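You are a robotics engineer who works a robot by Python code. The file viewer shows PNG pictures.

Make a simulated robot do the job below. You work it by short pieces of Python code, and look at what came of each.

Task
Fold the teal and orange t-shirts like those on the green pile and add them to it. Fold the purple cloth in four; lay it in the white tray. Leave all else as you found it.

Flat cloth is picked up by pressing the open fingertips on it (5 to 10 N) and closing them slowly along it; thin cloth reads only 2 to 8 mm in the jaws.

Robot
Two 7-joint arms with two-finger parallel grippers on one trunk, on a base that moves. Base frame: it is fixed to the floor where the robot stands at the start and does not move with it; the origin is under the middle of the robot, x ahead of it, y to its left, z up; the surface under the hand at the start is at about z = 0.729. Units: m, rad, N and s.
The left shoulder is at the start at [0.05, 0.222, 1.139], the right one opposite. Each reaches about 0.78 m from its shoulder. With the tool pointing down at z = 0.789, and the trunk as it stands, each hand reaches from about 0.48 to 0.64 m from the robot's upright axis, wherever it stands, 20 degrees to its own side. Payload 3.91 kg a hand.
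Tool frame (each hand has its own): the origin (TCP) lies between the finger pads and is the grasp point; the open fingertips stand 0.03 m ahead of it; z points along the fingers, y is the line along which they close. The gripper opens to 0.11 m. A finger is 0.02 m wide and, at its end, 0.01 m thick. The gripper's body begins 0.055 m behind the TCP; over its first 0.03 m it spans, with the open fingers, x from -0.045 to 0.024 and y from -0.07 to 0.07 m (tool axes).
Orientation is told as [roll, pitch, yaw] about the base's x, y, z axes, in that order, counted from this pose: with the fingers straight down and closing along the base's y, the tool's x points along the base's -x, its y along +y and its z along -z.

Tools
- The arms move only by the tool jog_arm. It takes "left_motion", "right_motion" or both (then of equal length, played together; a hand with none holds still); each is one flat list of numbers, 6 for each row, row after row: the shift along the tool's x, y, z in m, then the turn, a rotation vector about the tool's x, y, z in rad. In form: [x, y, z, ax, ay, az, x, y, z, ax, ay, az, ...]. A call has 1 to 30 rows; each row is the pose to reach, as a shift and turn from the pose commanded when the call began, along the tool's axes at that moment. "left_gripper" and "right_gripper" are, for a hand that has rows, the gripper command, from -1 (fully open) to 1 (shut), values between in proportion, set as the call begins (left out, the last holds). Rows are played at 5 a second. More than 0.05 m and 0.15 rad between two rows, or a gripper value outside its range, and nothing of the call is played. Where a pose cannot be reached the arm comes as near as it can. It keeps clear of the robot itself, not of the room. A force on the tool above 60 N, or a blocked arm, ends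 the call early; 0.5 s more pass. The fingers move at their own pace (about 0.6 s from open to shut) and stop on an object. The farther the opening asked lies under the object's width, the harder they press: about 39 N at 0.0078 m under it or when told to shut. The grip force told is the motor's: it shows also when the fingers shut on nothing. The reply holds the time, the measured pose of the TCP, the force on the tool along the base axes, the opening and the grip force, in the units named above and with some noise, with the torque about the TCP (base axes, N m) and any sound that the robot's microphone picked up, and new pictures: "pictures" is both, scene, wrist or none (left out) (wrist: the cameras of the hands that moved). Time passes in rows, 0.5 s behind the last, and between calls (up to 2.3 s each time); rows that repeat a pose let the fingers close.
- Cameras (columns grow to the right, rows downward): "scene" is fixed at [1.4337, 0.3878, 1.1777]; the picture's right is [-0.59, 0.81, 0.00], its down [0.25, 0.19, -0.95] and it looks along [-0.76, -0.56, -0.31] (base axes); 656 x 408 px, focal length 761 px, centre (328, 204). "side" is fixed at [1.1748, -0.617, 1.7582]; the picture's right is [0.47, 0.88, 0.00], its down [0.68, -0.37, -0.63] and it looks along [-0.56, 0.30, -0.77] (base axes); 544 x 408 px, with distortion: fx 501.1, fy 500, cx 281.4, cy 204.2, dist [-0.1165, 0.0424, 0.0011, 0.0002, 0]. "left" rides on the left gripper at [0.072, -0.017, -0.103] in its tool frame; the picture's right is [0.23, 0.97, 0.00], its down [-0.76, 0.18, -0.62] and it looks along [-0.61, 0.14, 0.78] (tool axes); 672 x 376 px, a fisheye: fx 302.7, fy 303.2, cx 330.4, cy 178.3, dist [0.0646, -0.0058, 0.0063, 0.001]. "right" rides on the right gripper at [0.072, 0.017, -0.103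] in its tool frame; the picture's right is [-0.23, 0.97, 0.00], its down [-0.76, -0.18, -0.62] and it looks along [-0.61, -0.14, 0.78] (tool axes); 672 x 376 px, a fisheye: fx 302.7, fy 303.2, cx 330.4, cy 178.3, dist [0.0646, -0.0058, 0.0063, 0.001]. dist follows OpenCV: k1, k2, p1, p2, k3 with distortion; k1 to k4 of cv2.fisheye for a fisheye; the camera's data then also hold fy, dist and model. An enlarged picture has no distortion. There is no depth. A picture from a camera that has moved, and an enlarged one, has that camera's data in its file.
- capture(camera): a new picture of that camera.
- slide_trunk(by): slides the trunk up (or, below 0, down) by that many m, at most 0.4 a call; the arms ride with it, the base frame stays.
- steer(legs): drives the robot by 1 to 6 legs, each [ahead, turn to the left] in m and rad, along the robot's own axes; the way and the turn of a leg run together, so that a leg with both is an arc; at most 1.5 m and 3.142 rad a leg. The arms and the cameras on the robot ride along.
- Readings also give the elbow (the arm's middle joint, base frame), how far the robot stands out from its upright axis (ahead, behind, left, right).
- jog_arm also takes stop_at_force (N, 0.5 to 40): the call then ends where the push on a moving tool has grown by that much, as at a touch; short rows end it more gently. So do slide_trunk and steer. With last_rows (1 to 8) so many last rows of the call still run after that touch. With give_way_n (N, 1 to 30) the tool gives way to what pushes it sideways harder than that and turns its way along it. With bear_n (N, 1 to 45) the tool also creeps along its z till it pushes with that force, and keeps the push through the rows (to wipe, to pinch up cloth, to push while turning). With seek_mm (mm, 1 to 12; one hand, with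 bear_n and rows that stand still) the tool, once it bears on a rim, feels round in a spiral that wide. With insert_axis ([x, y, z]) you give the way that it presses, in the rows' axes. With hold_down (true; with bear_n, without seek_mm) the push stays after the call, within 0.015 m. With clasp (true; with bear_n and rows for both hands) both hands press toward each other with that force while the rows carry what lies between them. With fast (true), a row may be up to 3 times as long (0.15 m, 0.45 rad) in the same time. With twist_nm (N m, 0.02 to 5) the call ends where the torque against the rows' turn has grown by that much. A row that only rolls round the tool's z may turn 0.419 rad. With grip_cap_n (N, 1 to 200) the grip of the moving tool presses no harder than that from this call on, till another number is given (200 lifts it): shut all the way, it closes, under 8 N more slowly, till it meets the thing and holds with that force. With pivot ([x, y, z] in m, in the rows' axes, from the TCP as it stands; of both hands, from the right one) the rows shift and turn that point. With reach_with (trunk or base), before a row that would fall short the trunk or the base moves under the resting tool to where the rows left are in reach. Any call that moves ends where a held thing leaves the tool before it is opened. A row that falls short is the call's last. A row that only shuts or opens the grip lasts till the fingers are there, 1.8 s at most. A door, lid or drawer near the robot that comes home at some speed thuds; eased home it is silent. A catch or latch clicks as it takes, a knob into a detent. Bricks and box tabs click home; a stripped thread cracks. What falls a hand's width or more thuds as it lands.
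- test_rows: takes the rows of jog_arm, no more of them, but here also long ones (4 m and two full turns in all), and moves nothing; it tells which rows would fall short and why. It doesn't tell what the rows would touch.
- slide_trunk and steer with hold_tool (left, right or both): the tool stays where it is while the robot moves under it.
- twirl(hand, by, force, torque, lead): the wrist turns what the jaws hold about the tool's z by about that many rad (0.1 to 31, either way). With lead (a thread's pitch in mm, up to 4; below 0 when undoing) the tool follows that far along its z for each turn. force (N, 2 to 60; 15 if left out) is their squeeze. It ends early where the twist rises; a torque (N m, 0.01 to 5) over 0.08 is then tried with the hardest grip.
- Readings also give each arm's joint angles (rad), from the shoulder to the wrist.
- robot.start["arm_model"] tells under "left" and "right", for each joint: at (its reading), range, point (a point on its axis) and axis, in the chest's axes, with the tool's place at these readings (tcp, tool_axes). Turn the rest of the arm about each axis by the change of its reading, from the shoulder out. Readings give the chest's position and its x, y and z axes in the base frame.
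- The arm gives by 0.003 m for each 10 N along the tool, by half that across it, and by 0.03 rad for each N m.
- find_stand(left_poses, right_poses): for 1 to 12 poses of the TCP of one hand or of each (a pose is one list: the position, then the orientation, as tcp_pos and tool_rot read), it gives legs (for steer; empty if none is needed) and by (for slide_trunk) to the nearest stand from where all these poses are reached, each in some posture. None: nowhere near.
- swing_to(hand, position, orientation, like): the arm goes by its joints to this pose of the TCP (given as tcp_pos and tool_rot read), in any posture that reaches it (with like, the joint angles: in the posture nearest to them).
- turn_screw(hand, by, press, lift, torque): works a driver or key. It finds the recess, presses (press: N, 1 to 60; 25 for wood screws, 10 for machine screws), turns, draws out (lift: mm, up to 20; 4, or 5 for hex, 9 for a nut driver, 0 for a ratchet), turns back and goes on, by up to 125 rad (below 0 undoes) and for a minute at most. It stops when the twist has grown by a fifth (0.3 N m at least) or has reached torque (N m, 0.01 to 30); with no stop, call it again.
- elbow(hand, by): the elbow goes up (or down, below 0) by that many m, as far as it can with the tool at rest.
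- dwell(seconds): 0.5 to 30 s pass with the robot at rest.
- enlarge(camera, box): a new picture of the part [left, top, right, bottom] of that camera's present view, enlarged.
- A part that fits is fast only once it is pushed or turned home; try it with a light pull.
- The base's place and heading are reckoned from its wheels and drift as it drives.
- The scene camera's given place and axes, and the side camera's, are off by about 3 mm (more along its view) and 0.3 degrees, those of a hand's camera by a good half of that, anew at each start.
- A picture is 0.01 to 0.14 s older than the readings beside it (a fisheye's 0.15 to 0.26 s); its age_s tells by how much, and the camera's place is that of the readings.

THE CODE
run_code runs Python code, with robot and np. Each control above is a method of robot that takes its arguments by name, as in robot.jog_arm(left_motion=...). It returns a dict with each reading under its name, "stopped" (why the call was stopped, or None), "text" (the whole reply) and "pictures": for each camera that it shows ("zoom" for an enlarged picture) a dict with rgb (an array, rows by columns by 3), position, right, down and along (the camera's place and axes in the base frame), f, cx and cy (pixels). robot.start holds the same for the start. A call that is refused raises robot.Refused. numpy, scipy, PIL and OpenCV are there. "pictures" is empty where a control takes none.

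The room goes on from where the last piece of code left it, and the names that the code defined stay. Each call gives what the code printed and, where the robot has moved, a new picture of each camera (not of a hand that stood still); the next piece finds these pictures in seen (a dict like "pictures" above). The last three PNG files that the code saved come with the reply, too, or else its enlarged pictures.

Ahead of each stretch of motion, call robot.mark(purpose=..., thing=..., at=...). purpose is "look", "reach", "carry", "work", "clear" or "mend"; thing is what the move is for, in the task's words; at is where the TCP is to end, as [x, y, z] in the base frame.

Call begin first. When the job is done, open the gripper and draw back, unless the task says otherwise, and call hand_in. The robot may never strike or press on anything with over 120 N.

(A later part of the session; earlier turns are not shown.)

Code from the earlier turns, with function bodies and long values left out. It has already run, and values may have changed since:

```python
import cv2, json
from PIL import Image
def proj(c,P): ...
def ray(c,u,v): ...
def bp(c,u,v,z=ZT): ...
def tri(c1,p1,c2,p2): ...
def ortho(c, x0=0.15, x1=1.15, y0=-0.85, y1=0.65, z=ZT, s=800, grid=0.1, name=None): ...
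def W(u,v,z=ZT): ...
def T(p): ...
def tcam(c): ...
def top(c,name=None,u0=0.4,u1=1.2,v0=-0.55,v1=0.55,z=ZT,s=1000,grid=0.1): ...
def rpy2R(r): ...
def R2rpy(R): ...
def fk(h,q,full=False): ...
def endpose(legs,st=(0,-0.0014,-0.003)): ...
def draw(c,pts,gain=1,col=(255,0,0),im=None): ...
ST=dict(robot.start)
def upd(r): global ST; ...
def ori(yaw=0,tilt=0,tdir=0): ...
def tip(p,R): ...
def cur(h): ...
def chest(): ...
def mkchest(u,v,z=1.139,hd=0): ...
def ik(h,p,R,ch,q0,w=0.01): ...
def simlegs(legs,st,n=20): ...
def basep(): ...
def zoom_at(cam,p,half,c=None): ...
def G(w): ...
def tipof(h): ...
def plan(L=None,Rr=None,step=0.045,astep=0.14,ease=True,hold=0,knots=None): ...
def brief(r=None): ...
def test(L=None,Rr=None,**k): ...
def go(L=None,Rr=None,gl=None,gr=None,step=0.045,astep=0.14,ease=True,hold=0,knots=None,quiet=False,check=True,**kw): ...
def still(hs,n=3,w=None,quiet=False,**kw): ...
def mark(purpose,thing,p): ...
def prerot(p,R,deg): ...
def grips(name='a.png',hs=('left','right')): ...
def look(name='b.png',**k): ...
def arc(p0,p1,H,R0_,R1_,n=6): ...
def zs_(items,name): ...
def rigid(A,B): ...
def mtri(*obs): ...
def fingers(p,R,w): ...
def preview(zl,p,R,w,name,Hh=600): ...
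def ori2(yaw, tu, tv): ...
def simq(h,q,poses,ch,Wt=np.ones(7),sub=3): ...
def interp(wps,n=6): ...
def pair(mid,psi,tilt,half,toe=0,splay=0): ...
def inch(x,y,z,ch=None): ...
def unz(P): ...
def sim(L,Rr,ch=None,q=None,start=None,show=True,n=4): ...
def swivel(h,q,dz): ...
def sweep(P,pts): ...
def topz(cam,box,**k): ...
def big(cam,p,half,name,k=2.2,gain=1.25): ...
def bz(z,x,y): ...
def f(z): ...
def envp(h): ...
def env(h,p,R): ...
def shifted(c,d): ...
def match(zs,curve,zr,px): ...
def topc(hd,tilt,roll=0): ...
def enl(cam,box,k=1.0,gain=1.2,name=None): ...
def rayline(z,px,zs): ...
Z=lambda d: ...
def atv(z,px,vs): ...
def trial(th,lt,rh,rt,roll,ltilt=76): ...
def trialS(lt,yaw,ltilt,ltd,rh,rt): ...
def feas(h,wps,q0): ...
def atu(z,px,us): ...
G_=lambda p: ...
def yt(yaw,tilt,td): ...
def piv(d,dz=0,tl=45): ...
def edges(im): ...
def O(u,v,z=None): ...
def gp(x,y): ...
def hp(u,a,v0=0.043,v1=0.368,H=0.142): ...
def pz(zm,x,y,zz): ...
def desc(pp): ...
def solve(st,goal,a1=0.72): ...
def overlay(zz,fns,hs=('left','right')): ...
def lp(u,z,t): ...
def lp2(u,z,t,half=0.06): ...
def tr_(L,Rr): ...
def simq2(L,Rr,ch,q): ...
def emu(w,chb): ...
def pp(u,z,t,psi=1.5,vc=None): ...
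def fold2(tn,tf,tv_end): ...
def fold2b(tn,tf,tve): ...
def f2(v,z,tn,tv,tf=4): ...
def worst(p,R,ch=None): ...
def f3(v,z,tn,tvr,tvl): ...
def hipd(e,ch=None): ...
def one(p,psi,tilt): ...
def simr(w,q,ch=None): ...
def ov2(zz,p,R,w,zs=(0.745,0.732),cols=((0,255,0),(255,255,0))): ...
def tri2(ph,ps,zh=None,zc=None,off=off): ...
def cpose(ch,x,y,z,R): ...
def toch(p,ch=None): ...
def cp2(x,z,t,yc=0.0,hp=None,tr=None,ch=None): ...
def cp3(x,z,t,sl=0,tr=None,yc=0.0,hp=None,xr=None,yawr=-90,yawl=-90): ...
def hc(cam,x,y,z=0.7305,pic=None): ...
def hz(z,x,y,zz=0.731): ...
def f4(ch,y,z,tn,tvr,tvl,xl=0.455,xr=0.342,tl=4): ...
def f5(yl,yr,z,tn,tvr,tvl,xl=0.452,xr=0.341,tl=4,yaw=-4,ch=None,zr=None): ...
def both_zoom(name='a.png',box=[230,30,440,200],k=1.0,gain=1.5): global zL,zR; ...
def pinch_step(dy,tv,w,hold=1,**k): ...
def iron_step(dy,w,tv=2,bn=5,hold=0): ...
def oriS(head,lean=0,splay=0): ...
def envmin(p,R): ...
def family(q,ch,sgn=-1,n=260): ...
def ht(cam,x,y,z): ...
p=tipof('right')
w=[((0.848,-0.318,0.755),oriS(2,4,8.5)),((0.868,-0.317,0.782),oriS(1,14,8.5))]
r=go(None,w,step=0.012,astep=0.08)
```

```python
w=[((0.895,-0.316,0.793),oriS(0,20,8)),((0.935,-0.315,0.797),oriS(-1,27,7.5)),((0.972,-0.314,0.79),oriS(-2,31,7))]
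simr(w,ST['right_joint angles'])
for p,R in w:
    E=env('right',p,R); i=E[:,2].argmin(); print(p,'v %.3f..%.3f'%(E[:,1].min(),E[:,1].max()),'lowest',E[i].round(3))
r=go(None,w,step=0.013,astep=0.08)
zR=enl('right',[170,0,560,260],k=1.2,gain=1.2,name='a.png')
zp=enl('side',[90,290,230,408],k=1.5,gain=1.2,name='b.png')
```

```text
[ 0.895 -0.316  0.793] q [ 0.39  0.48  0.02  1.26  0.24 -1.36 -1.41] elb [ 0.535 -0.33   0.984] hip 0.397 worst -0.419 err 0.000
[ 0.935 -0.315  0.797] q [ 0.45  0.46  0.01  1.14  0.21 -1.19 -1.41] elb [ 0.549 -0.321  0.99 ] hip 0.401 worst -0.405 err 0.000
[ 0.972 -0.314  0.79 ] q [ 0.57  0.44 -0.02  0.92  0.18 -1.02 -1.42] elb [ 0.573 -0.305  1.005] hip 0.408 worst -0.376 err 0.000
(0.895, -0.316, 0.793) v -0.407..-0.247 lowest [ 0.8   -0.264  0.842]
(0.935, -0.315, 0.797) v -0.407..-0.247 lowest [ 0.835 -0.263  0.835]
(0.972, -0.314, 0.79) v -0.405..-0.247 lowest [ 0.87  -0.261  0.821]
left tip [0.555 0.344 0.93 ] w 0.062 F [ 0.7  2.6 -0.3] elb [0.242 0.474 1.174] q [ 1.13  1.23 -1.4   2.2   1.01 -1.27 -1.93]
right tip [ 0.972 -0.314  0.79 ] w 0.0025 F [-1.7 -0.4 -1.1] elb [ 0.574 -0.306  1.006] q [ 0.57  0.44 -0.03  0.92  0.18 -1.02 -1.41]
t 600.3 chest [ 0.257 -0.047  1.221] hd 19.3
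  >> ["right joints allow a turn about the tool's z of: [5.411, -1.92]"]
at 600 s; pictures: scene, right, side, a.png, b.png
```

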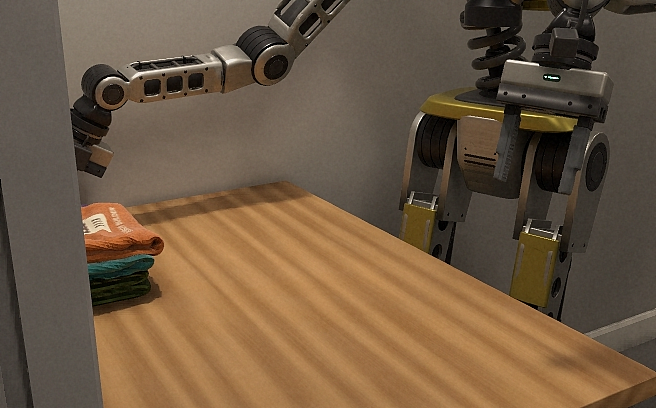

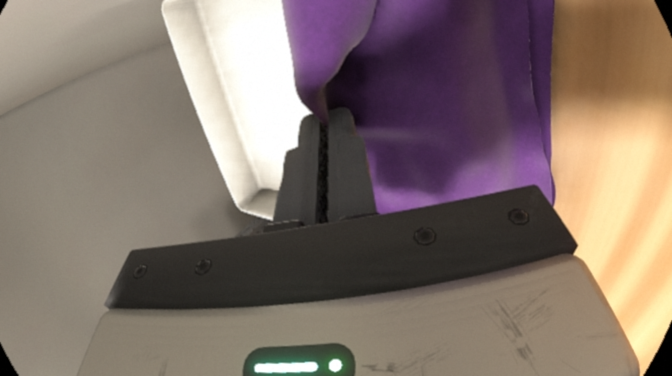

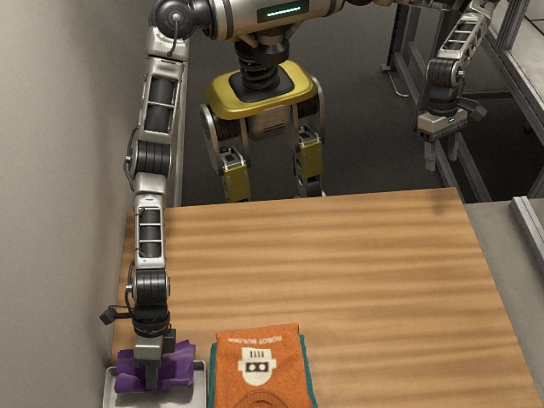

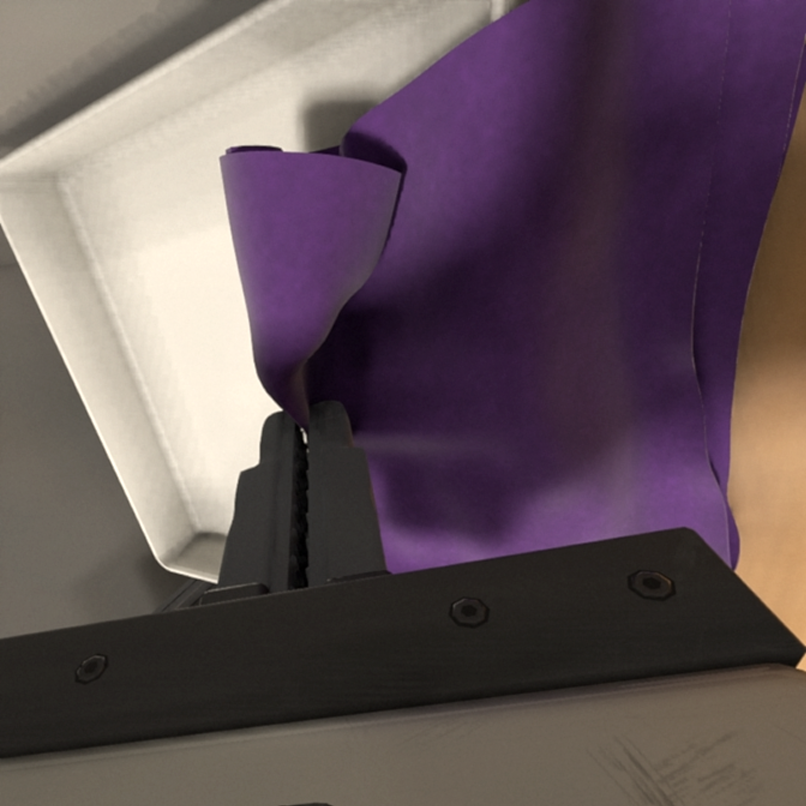

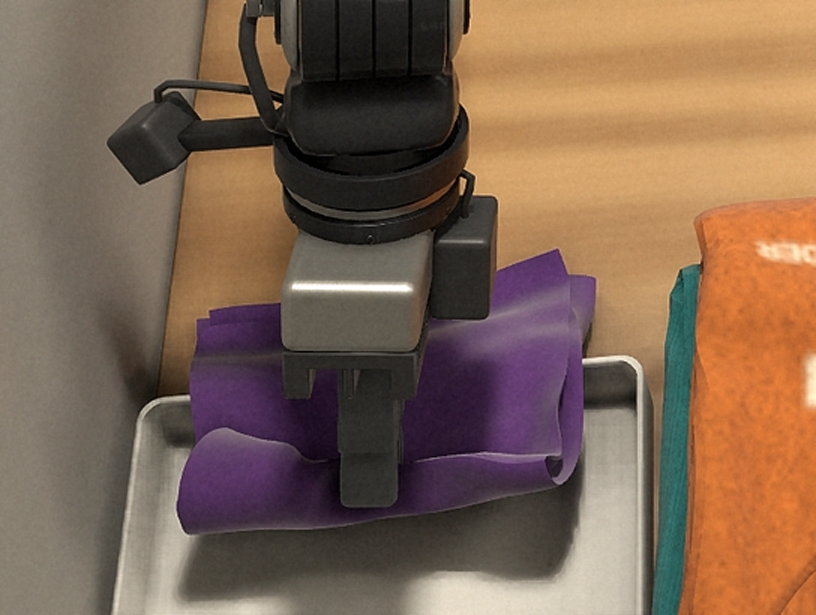

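```python
for z_ in (0.765,0.768): print(z_,'FR',ht('right',163,3,z_),'FL',ht('right',240,209,z_),'mid',ht('right',199,125,z_))
print('floor FR',pz(zR,62,178,0.733),'FL',pz(zR,200,532,0.733))
r=upd(robot.slide_trunk(by=-0.15,hold_tool='right')); brief(r); print(r['stopped'])
```

```text
0.765 FR [ 1.131 -0.412  0.765] FL [ 1.128 -0.203  0.765] mid [ 1.14  -0.299  0.765]
0.768 FR [ 1.125 -0.411  0.768] FL [ 1.123 -0.207  0.768] mid [ 1.134 -0.3    0.768]
floor FR [ 1.126 -0.408  0.733] FL [ 1.122 -0.209  0.733]
left tip [0.555 0.344 0.781] w 0.062 F [0.9 2.2 0.2] elb [0.243 0.474 1.026] q [ 1.17  1.23 -1.43  2.2   1.02 -1.26 -1.93]
right tip [ 0.972 -0.314  0.791] w 0.0025 F [-1.7 -0.5 -1.1] elb [ 0.592 -0.324  0.879] q [ 0.66  0.52  0.01  1.28  0.22 -1.47 -1.44]
t 603.1 chest [ 0.257 -0.047  1.07 ] hd 19.3
None
at 603 s; pictures: scene, left, side
```

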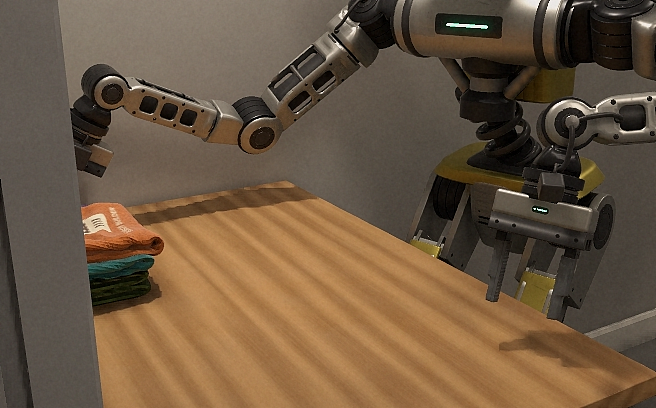

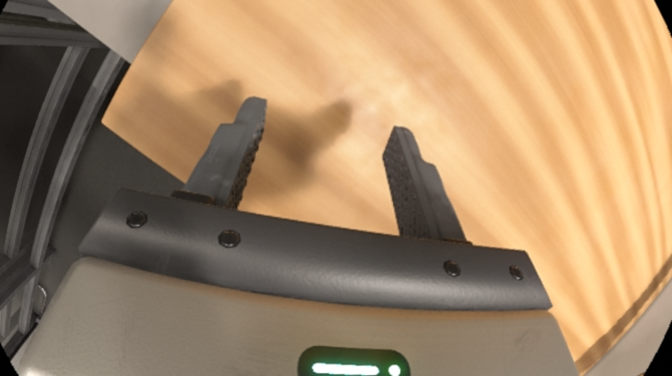

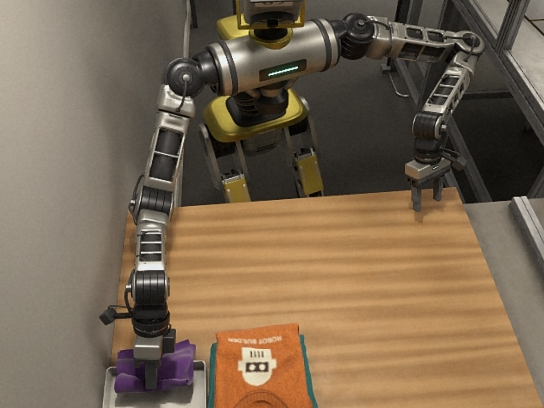

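```python
w=[((1.015,-0.311,0.776),oriS(-2,35,6.5)),((1.05,-0.309,0.763),oriS(-2,38,6))]
wf=((1.078,-0.308,0.751),oriS(-2,40,6))
simr(w+[wf],ST['right_joint angles']); test(None,w+[wf])
for p,R in w+[wf]:
    E=env('right',p,R); i=E[:,2].argmin(); print(p,'v %.3f..%.3f'%(E[:,1].min(),E[:,1].max()),'lowest',E[i].round(3))
r=go(None,w,step=0.012,astep=0.08)
zR=enl('right',[170,0,600,260],k=1.3,gain=1.2,name='a.png')
zp=enl('side',[90,310,230,408],k=1.5,gain=1.2,name='b.png')
```

```text
[ 1.015 -0.311  0.776] q [ 0.76  0.49 -0.02  1.05  0.2  -1.26 -1.46] elb [ 0.609 -0.308  0.894] hip 0.438 worst -0.392 err 0.000
[ 1.05  -0.309  0.763] q [ 0.88  0.46 -0.05  0.79  0.18 -1.05 -1.5 ] elb [ 0.627 -0.292  0.915] hip 0.445 worst -0.357 err 0.000
[ 1.078 -0.308  0.751] q [ 1.07  0.43 -0.08  0.41  0.15 -0.81 -1.55] elb [ 0.651 -0.273  0.956] hip 0.455 worst -0.303 err 0.000
{'right': 4} every row is in reach
(1.015, -0.311, 0.776) v -0.404..-0.246 lowest [ 0.911 -0.259  0.8  ]
(1.05, -0.309, 0.763) v -0.403..-0.245 lowest [ 0.944 -0.258  0.782]
(1.078, -0.308, 0.751) v -0.402..-0.244 lowest [ 0.971 -0.257  0.766]
left tip [0.555 0.344 0.78 ] w 0.062 F [1.  2.2 0.3] elb [0.243 0.474 1.026] q [ 1.16  1.23 -1.43  2.2   1.01 -1.26 -1.93]
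right tip [ 1.05  -0.309  0.763] w 0.0025 F [-1.9 -1.  -0.8] elb [ 0.628 -0.293  0.916] q [ 0.88  0.47 -0.05  0.79  0.19 -1.05 -1.5 ]
t 605.0 chest [ 0.257 -0.047  1.07 ] hd 19.3
  >> ["right joints allow a turn about the tool's z of: [5.061, -1.745]"]
at 606 s; pictures: scene, right, side, a.png, b.png
```

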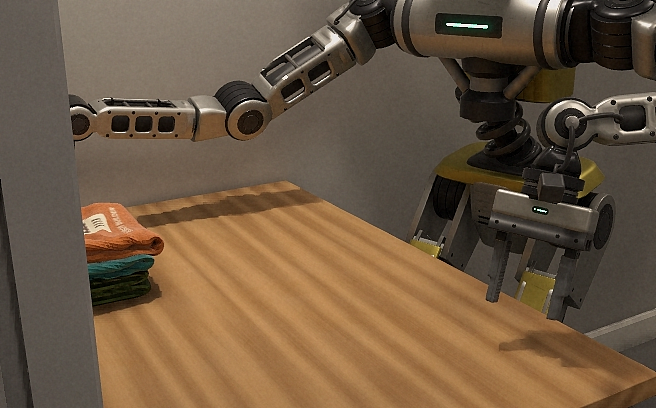

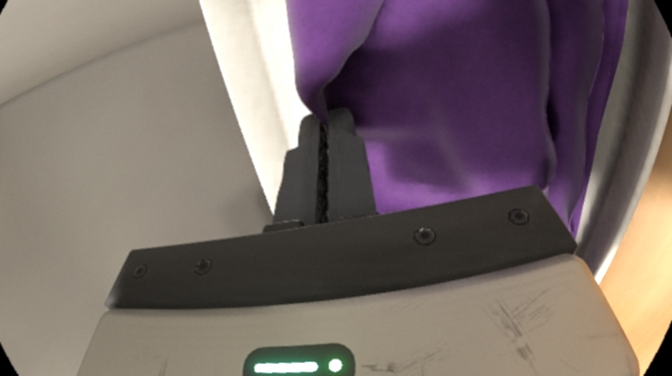

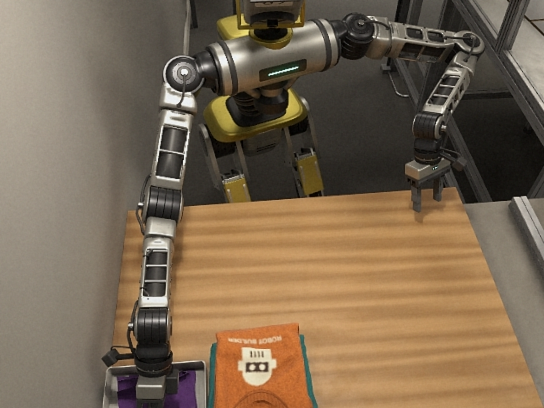

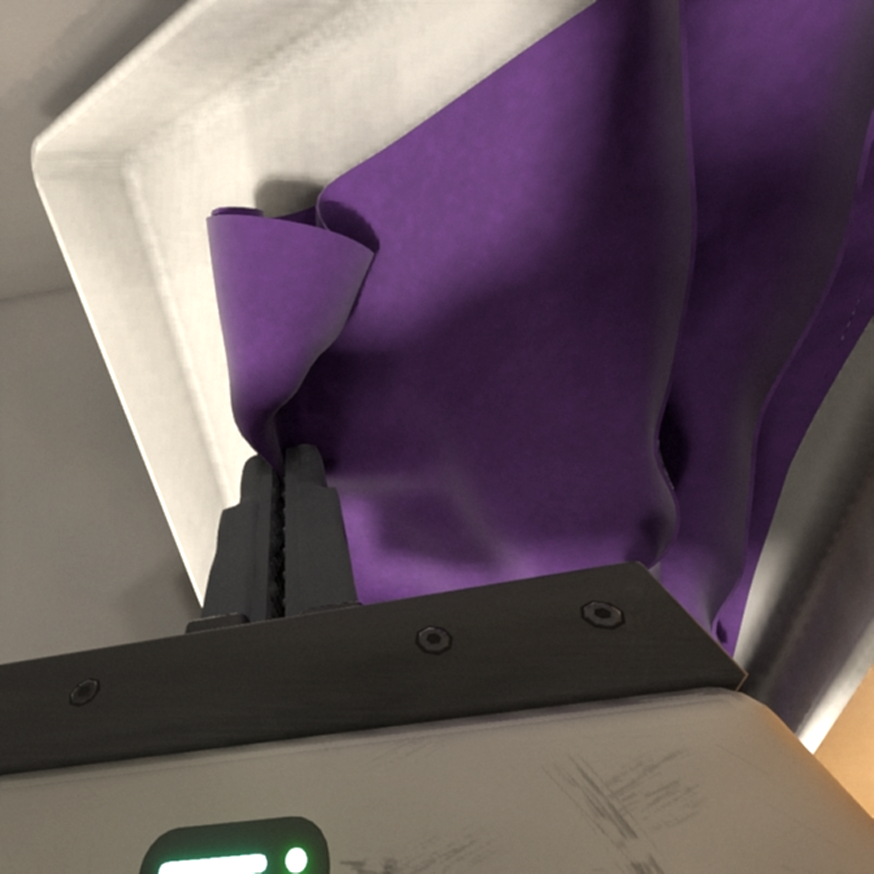

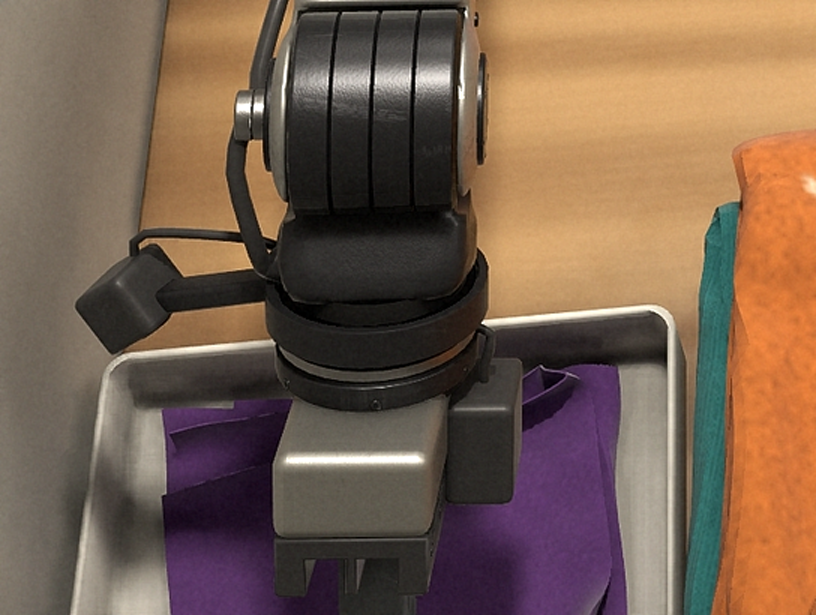

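```python
r=go(None,[((1.066,-0.309,0.757),oriS(-2,39,6)),((1.076,-0.309,0.750),oriS(-2,40,6))],step=0.008,astep=0.08)
zR=enl('right',[170,0,640,300],k=1.3,gain=1.2,name='a.png')
zp=enl('side',[90,330,230,408],k=1.5,gain=1.2,name='b.png')
```

```text
left tip [0.555 0.344 0.78 ] w 0.062 F [1.  2.1 0.2] elb [0.243 0.474 1.026] q [ 1.16  1.23 -1.43  2.2   1.01 -1.26 -1.93]
right tip [ 1.076 -0.309  0.75 ] w 0.0025 F [-2.5 -0.6 -0.7] elb [ 0.648 -0.275  0.95 ] q [ 1.04  0.43 -0.09  0.45  0.15 -0.83 -1.52]
t 607.1 chest [ 0.257 -0.047  1.07 ] hd 19.3
  >> ["right joints allow a turn about the tool's z of: [4.887, -1.571]"]
at 607 s; pictures: scene, right, side, a.png, b.png
```

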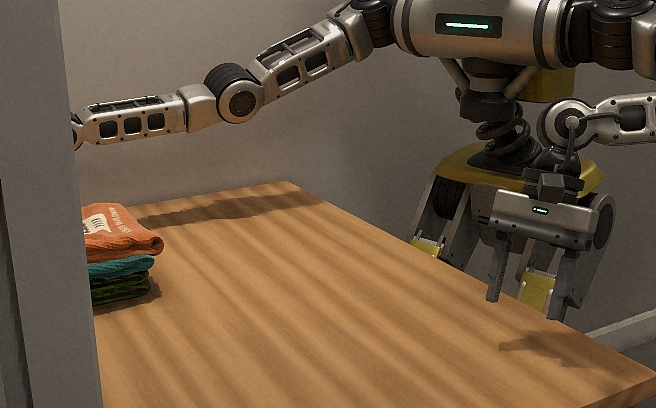

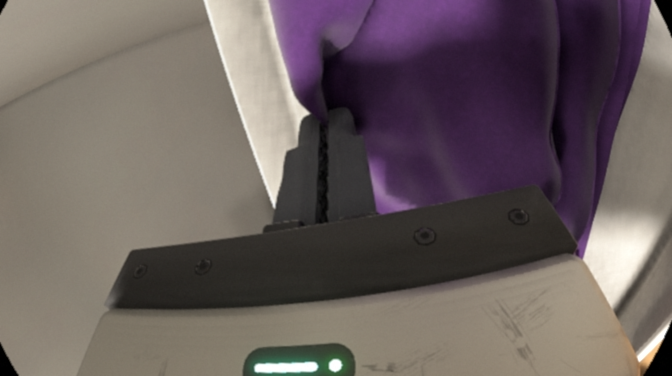

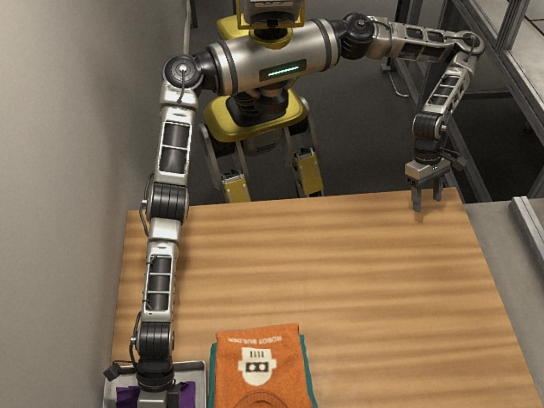

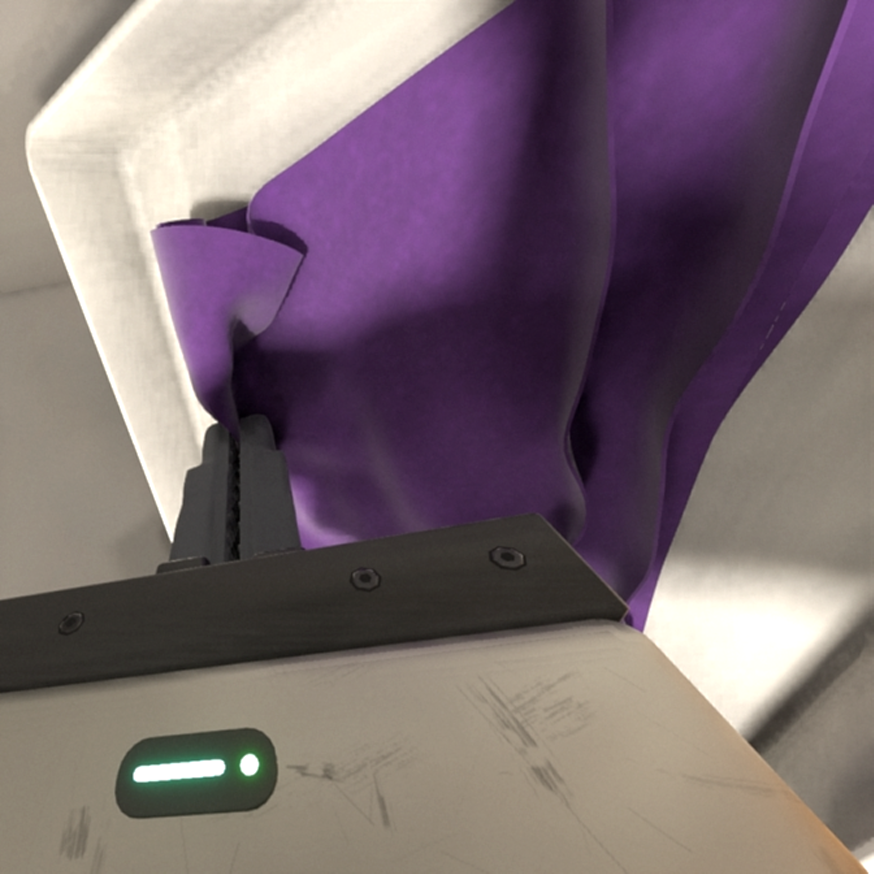

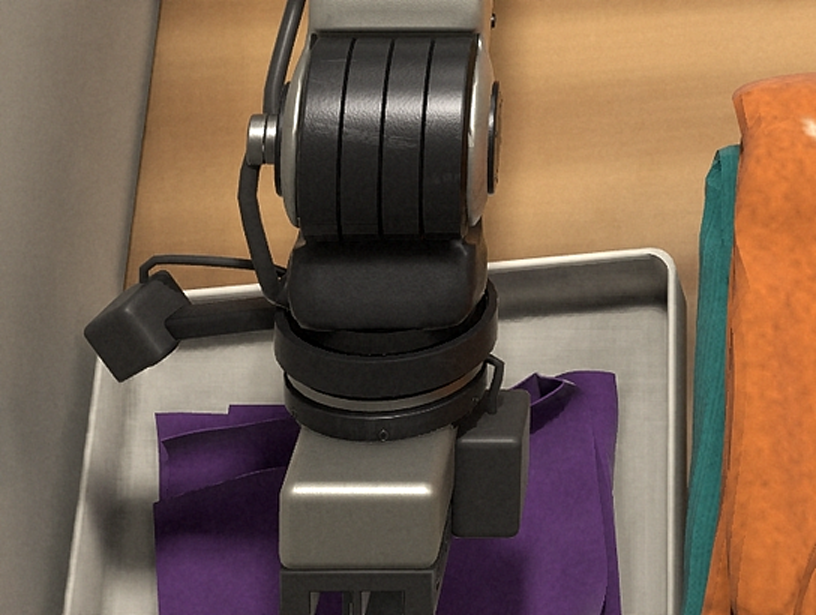

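```python
print('L4',pz(zp,230,406,0.734),'L3',pz(zp,158,413,0.735),'L2',pz(zp,163,437,0.748),'L1',pz(zp,155,505,0.752),pz(zp,280,468,0.752),'left bottom',pz(zp,615,373,0.735),'left top',pz(zp,570,378,0.752))
print('rim',pz(zp,660,252,0.765),'floor near',pz(zp,600,310,0.733))
for z_ in (0.745,0.755,0.765): print(z_,'tube front',pz(zR,152,230,z_),'back',pz(zR,305,255,z_),'L1 edge',pz(zR,612,200,z_),'L2',pz(zR,790,200,z_))
print('L4',pz(zR,760,370,0.734),'top layer at tube',pz(zR,250,205,0.742))
```

```text
L4 [ 0.944 -0.397  0.734] L3 [ 0.945 -0.423  0.735] L2 [ 0.958 -0.416  0.748] L1 [ 0.983 -0.415  0.752] [ 0.975 -0.373  0.752] left bottom [ 0.946 -0.258  0.735] left top [ 0.953 -0.272  0.752]
rim [ 0.915 -0.239  0.765] floor near [ 0.922 -0.265  0.733]
0.745 tube front [ 1.106 -0.383  0.745] back [ 1.044 -0.365  0.745] L1 edge [ 0.981 -0.364  0.745] L2 [ 0.962 -0.359  0.745]
0.755 tube front [ 1.093 -0.381  0.755] back [ 1.037 -0.365  0.755] L1 edge [ 0.981 -0.364  0.755] L2 [ 0.963 -0.36   0.755]
0.765 tube front [ 1.081 -0.379  0.765] back [ 1.031 -0.365  0.765] L1 edge [ 0.98  -0.364  0.765] L2 [ 0.964 -0.361  0.765]
L4 [ 0.954 -0.332  0.734] top layer at tube [ 1.063 -0.38   0.742]
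at 607 s; pictures: none, as the robot has not moved
```

```python
mark('clear','purple cloth',(1.06,-0.309,0.81))
w=[((1.080,-0.309,0.765),oriS(-2,40,6)),((1.081,-0.309,0.785),oriS(-2,41,6)),((1.062,-0.308,0.81),oriS(-2,38,6))]
simr(w,ST['right_joint angles']); test(None,w,step=0.01)
r=go(None,w,gr=0.018,step=0.01,astep=0.08)
zR=enl('right',[170,0,640,300],k=1.3,gain=1.2,name='a.png')
zp=enl('side',[90,330,230,408],k=1.5,gain=1.2,name='b.png')
```

```text
[ 1.08  -0.309  0.765] q [ 1.08  0.44 -0.09  0.44  0.16 -0.85 -1.55] elb [ 0.652 -0.275  0.959] hip 0.457 worst -0.308 err 0.000
[ 1.081 -0.309  0.785] q [ 1.05  0.45 -0.08  0.55  0.16 -0.92 -1.54] elb [ 0.649 -0.28   0.953] hip 0.456 worst -0.324 err 0.000
[ 1.062 -0.308  0.81 ] q [ 0.99  0.47 -0.07  0.76  0.18 -1.13 -1.52] elb [ 0.642 -0.29   0.941] hip 0.455 worst -0.353 err 0.000
{'right': 8} every row is in reach
left tip [0.555 0.344 0.78 ] w 0.062 F [1.  2.  0.3] elb [0.243 0.474 1.026] q [ 1.16  1.23 -1.43  2.2   1.01 -1.26 -1.93]
right tip [ 1.062 -0.309  0.809] w 0.0183 F [-0.9 -1.3 -2.1] elb [ 0.642 -0.291  0.941] q [ 0.99  0.48 -0.07  0.76  0.19 -1.13 -1.52]
t 609.1 chest [ 0.257 -0.047  1.07 ] hd 19.3
  >> ["right joints allow a turn about the tool's z of: [5.061, -1.745]"]
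at 609 s; pictures: scene, right, side, a.png, b.png
```

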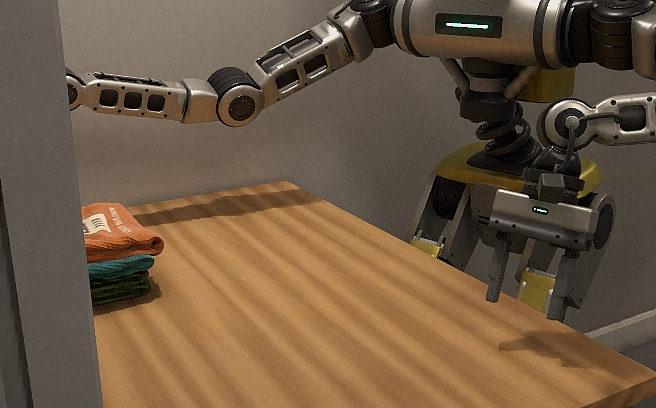

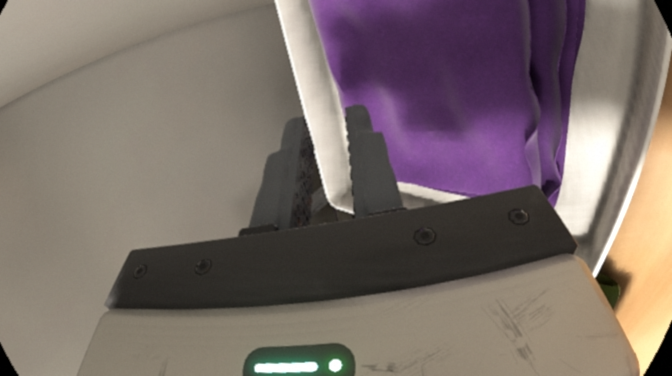

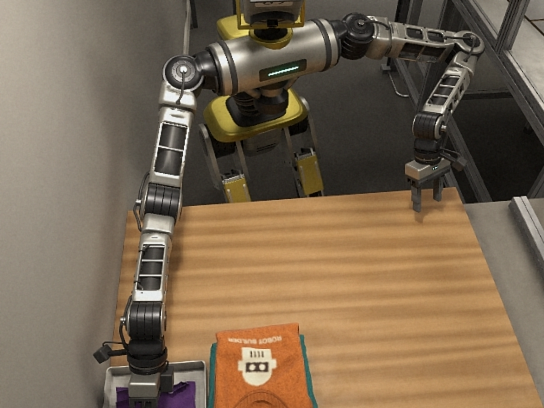

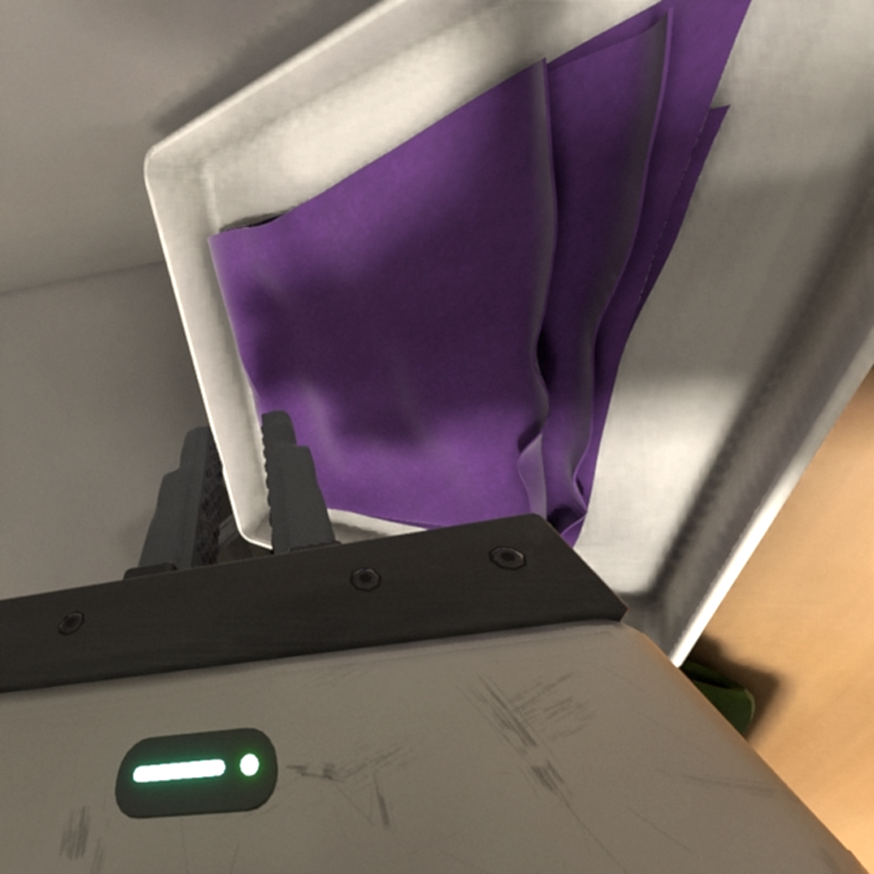

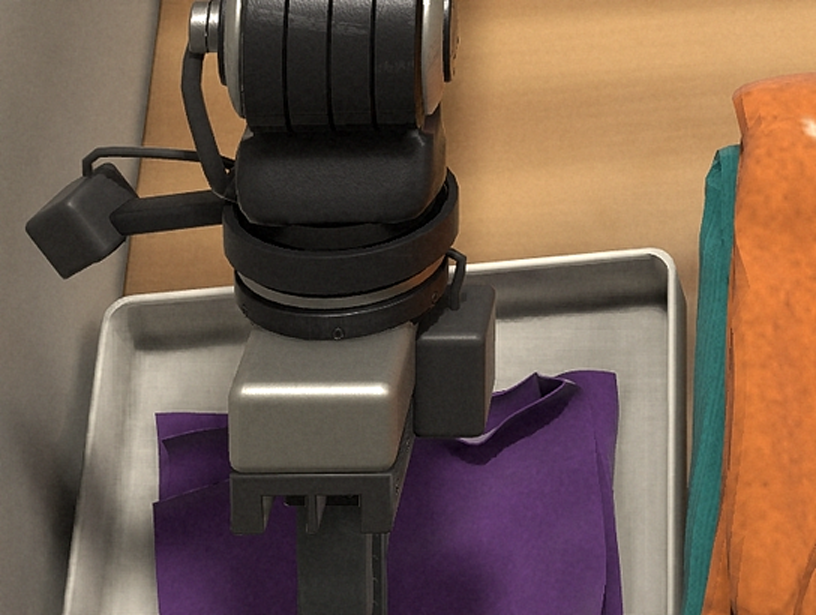

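```python
print('front right',[pz(zR,208,238,z_) for z_ in (0.74,0.748)],'front mid',pz(zR,258,390,0.745))
print('L3 corner',pz(zp,156,413,0.735),'L4 corner',pz(zR,730,106,0.734))
o_=np.array([0.011,0.017,0])
def tri3(ph,ps):
    best=[]
    for z in np.arange(0.728,0.78,0.0005):
        c,p=bz(zR,*ph); a=T(bp(c,p[0],p[1],z)); c,p=bz(zp,*ps); b=T(bp(c,p[0],p[1],z))+o_
        best.append((np.linalg.norm(a-b),*a))
    return np.round(min(best),4)
print('L1 corner',tri3((545,58),(153,503)),'L2 corner',tri3((672,8),(162,437)))
z2=enl('right',[250,0,480,200],k=1.3,gain=1.5,name='c.png')
z3=enl('right',[460,0,640,230],k=1.3,gain=1.6,name='a.png')
z4=enl('side',[105,365,205,408],k=1.8,gain=1.5,name='b.png')
```

```text
front right [array([ 1.123, -0.38 ,  0.74 ]), array([ 1.116, -0.379,  0.748])] front mid [ 1.104 -0.305  0.745]
L3 corner [ 0.945 -0.424  0.735] L4 corner [ 0.951 -0.376  0.734]
L1 corner [ 0.005  0.99  -0.396  0.746] L2 corner [ 0.005  0.967 -0.395  0.747]
at 609 s; pictures: c.png, a.png, b.png
```

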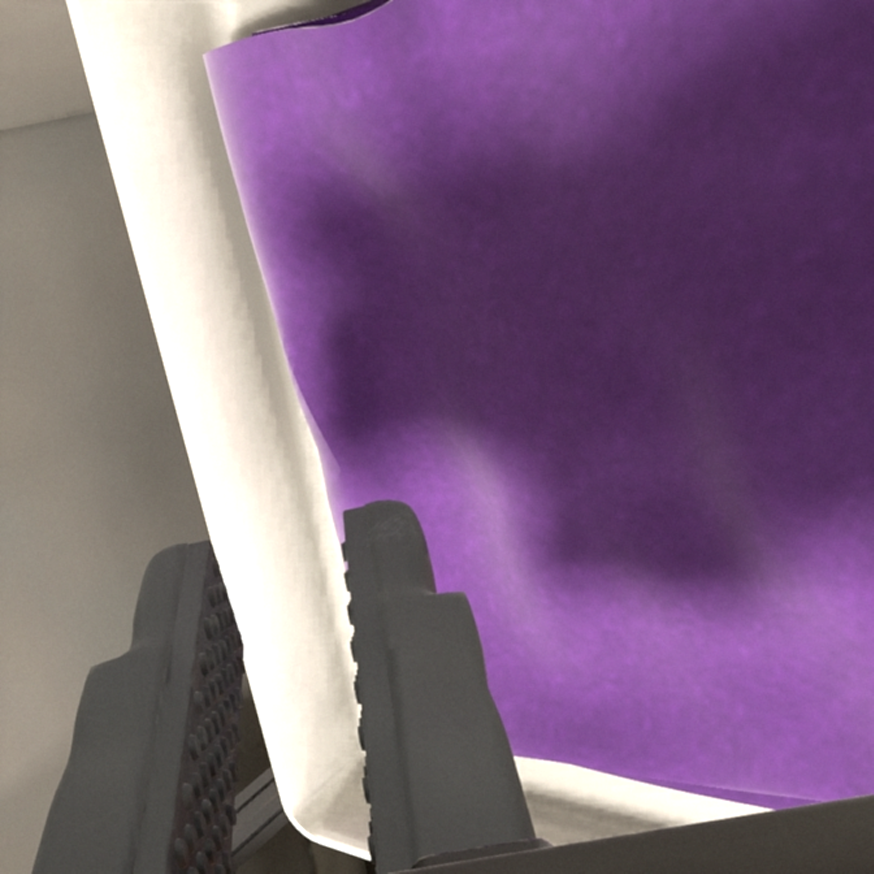

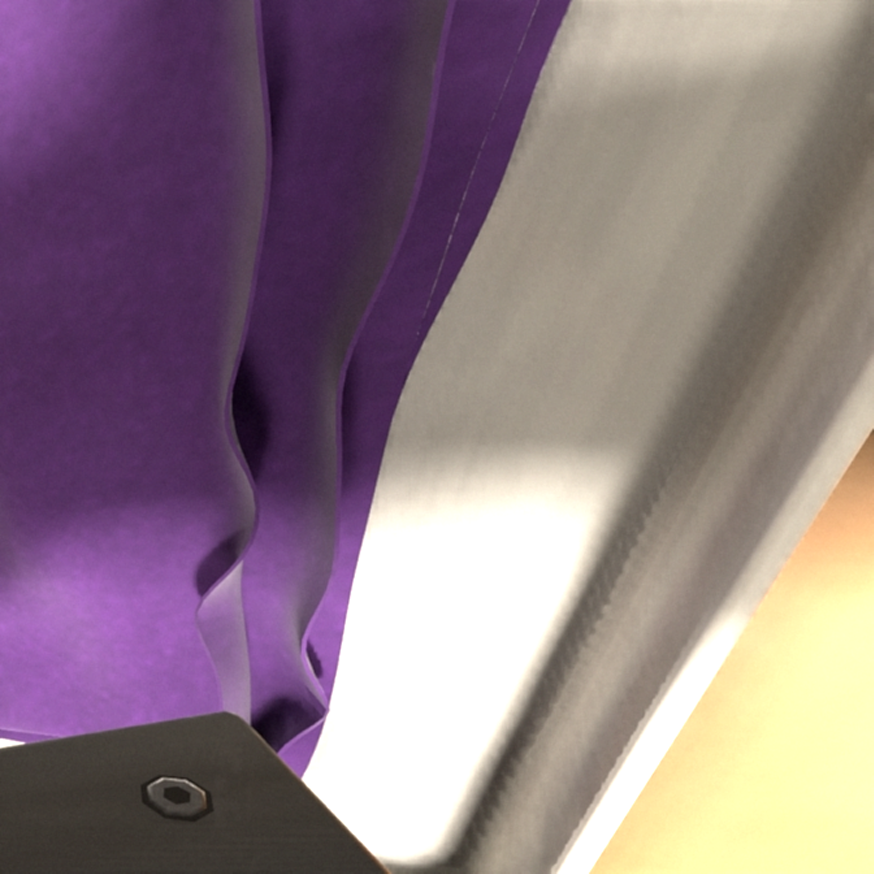

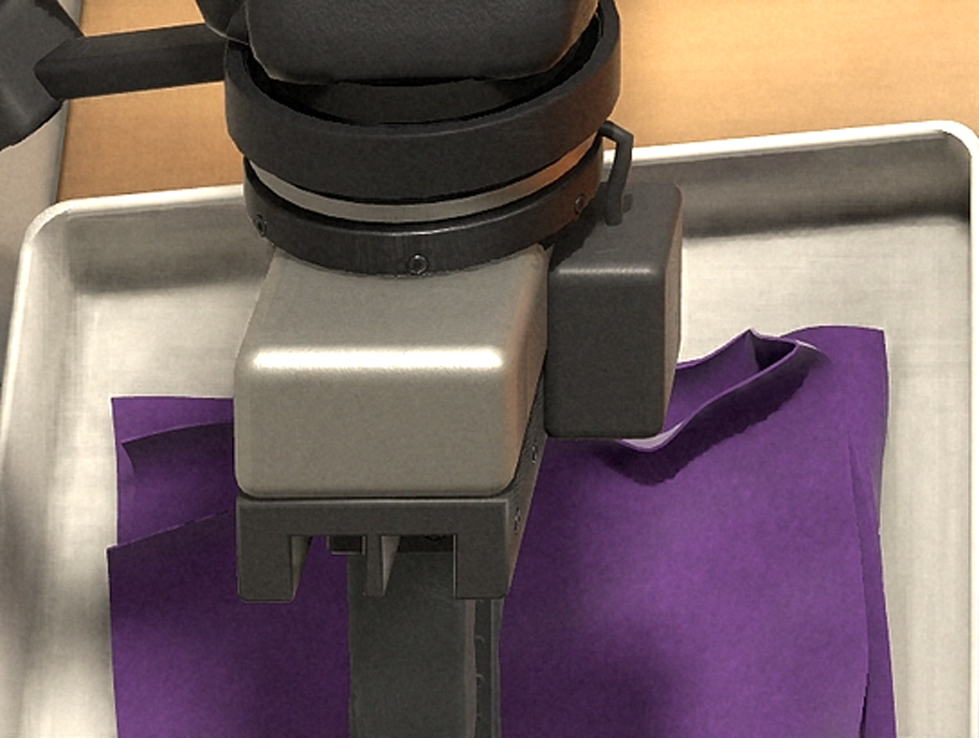

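```python
zA=zR; 
RT2=oriS(-3,17,21)
w=[((1.02,-0.325,0.80),oriS(-3,27,14)),((0.988,-0.345,0.772),RT2)]
w2=[((0.986,-0.347,0.745),RT2),((0.966,-0.347,0.745),RT2)]
simr(w+w2,ST['right_joint angles']); test(None,w+w2)
for p,R in [(tipof('right'),cur('right')[1])]+w+w2:
    E=env('right',p,R); i=E[:,2].argmin(); print(np.round(p,3),'v %.3f..%.3f'%(E[:,1].min(),E[:,1].max()),'lowest',E[i].round(3),'wrist',(np.array(p)-0.22*R[:,2]).round(3))
print(fingers((0.986,-0.347,0.745),RT2,0.02).round(3))
for y_,x1,x2 in [(120,552,655),(200,555,635),(280,550,612),(350,537,592)]:
    print(pz(zA,x1,y_,0.747),pz(zA,x2,y_,0.747))
```

```text
[ 1.02  -0.325  0.8  ] q [ 0.97  0.49 -0.13  0.83  0.1  -1.38 -1.49] elb [ 0.64  -0.293  0.938] hip 0.455 worst -0.356 err 0.000
[ 0.988 -0.345  0.772] q [ 0.99  0.48 -0.2   0.74  0.03 -1.48 -1.48] elb [ 0.642 -0.289  0.94 ] hip 0.455 worst -0.341 err 0.000
[ 0.986 -0.347  0.745] q [ 0.96  0.47 -0.2   0.7   0.03 -1.42 -1.46] elb [ 0.638 -0.288  0.932] hip 0.451 worst -0.336 err 0.000
[ 0.966 -0.347  0.745] q [ 0.84  0.5  -0.17  0.9   0.06 -1.51 -1.45] elb [ 0.621 -0.303  0.909] hip 0.445 worst -0.364 err 0.000
{'right': 6} every row is in reach
[ 1.062 -0.309  0.809] v -0.403..-0.246 lowest [ 0.956 -0.258  0.829] wrist [ 0.928 -0.287  0.982]
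[ 1.02  -0.325  0.8  ] v -0.402..-0.239 lowest [ 0.922 -0.265  0.832] wrist [ 0.923 -0.272  0.99 ]
[ 0.988 -0.345  0.772] v -0.404..-0.242 lowest [ 0.9   -0.276  0.813] wrist [ 0.928 -0.266  0.968]
[ 0.986 -0.347  0.745] v -0.406..-0.244 lowest [ 0.898 -0.278  0.786] wrist [ 0.926 -0.268  0.941]
[ 0.966 -0.347  0.745] v -0.406..-0.244 lowest [ 0.878 -0.278  0.786] wrist [ 0.906 -0.268  0.941]
[[[ 0.996 -0.337  0.744]
  [ 0.995 -0.356  0.751]
  [ 1.005 -0.355  0.754]
  [ 1.006 -0.337  0.747]]

 [[ 0.977 -0.338  0.739]
  [ 0.976 -0.357  0.746]
  [ 0.966 -0.357  0.743]
  [ 0.967 -0.339  0.736]]]
[ 0.986 -0.382  0.747] [ 0.965 -0.376  0.747]
[ 0.981 -0.364  0.747] [ 0.964 -0.361  0.747]
[ 0.979 -0.344  0.747] [ 0.964 -0.342  0.747]
[ 0.978 -0.323  0.747] [ 0.964 -0.323  0.747]
at 609 s; pictures: scene, side
```

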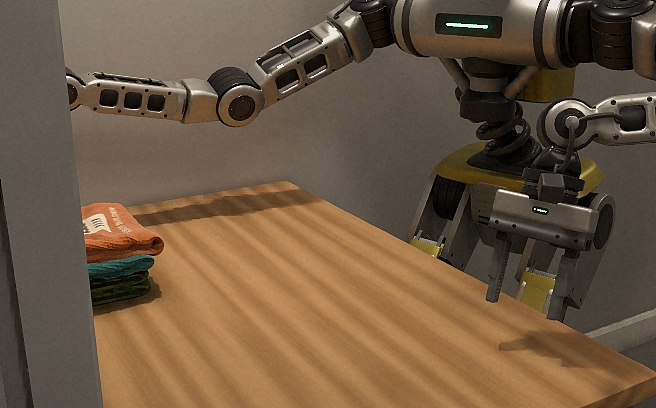

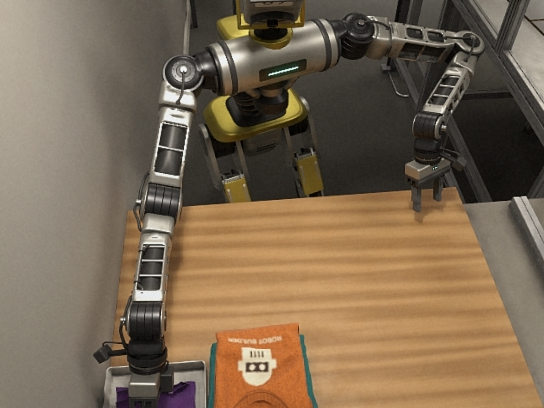

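```python
mark('mend','purple cloth',(0.986,-0.349,0.745))
w=[((1.02,-0.325,0.798),oriS(-3,27,14)),((0.983,-0.343,0.768),RT2)]
r=go(None,w,step=0.02,astep=0.1)
zR=enl('right',[220,0,460,200],k=1.4,gain=1.5)
def ov3(zz,p,R,w,col=(0,255,0)):
    im=zz['im'].copy()
    for f_ in fingers(p,R,w):
        px=np.array([proj(zz,W(*q)) for q in f_]).reshape(4,-1)[:,:2]; px=(px+0.5)*zz['k']-0.5
        cv2.polylines(im,[px.astype(np.int32)],True,col,1)
    return im
Image.fromarray(ov3(zR,(0.986,-0.349,0.745),RT2,0.018)).save('a.png')
zp=enl('side',[90,330,230,408],k=1.5,gain=1.2,name='b.png')
```

```text
left tip [0.555 0.344 0.78 ] w 0.062 F [0.9 2.  0.4] elb [0.243 0.474 1.026] q [ 1.16  1.23 -1.43  2.2   1.01 -1.26 -1.93]
right tip [ 0.983 -0.343  0.768] w 0.0183 F [-1.7  0.4 -1.4] elb [ 0.637 -0.293  0.933] q [ 0.96  0.48 -0.2   0.79  0.04 -1.5  -1.47]
t 610.8 chest [ 0.257 -0.047  1.07 ] hd 19.3
  >> ["right joints allow a turn about the tool's z of: [4.887, -1.745]"]
at 611 s; pictures: scene, right, side, a.png, b.png
```

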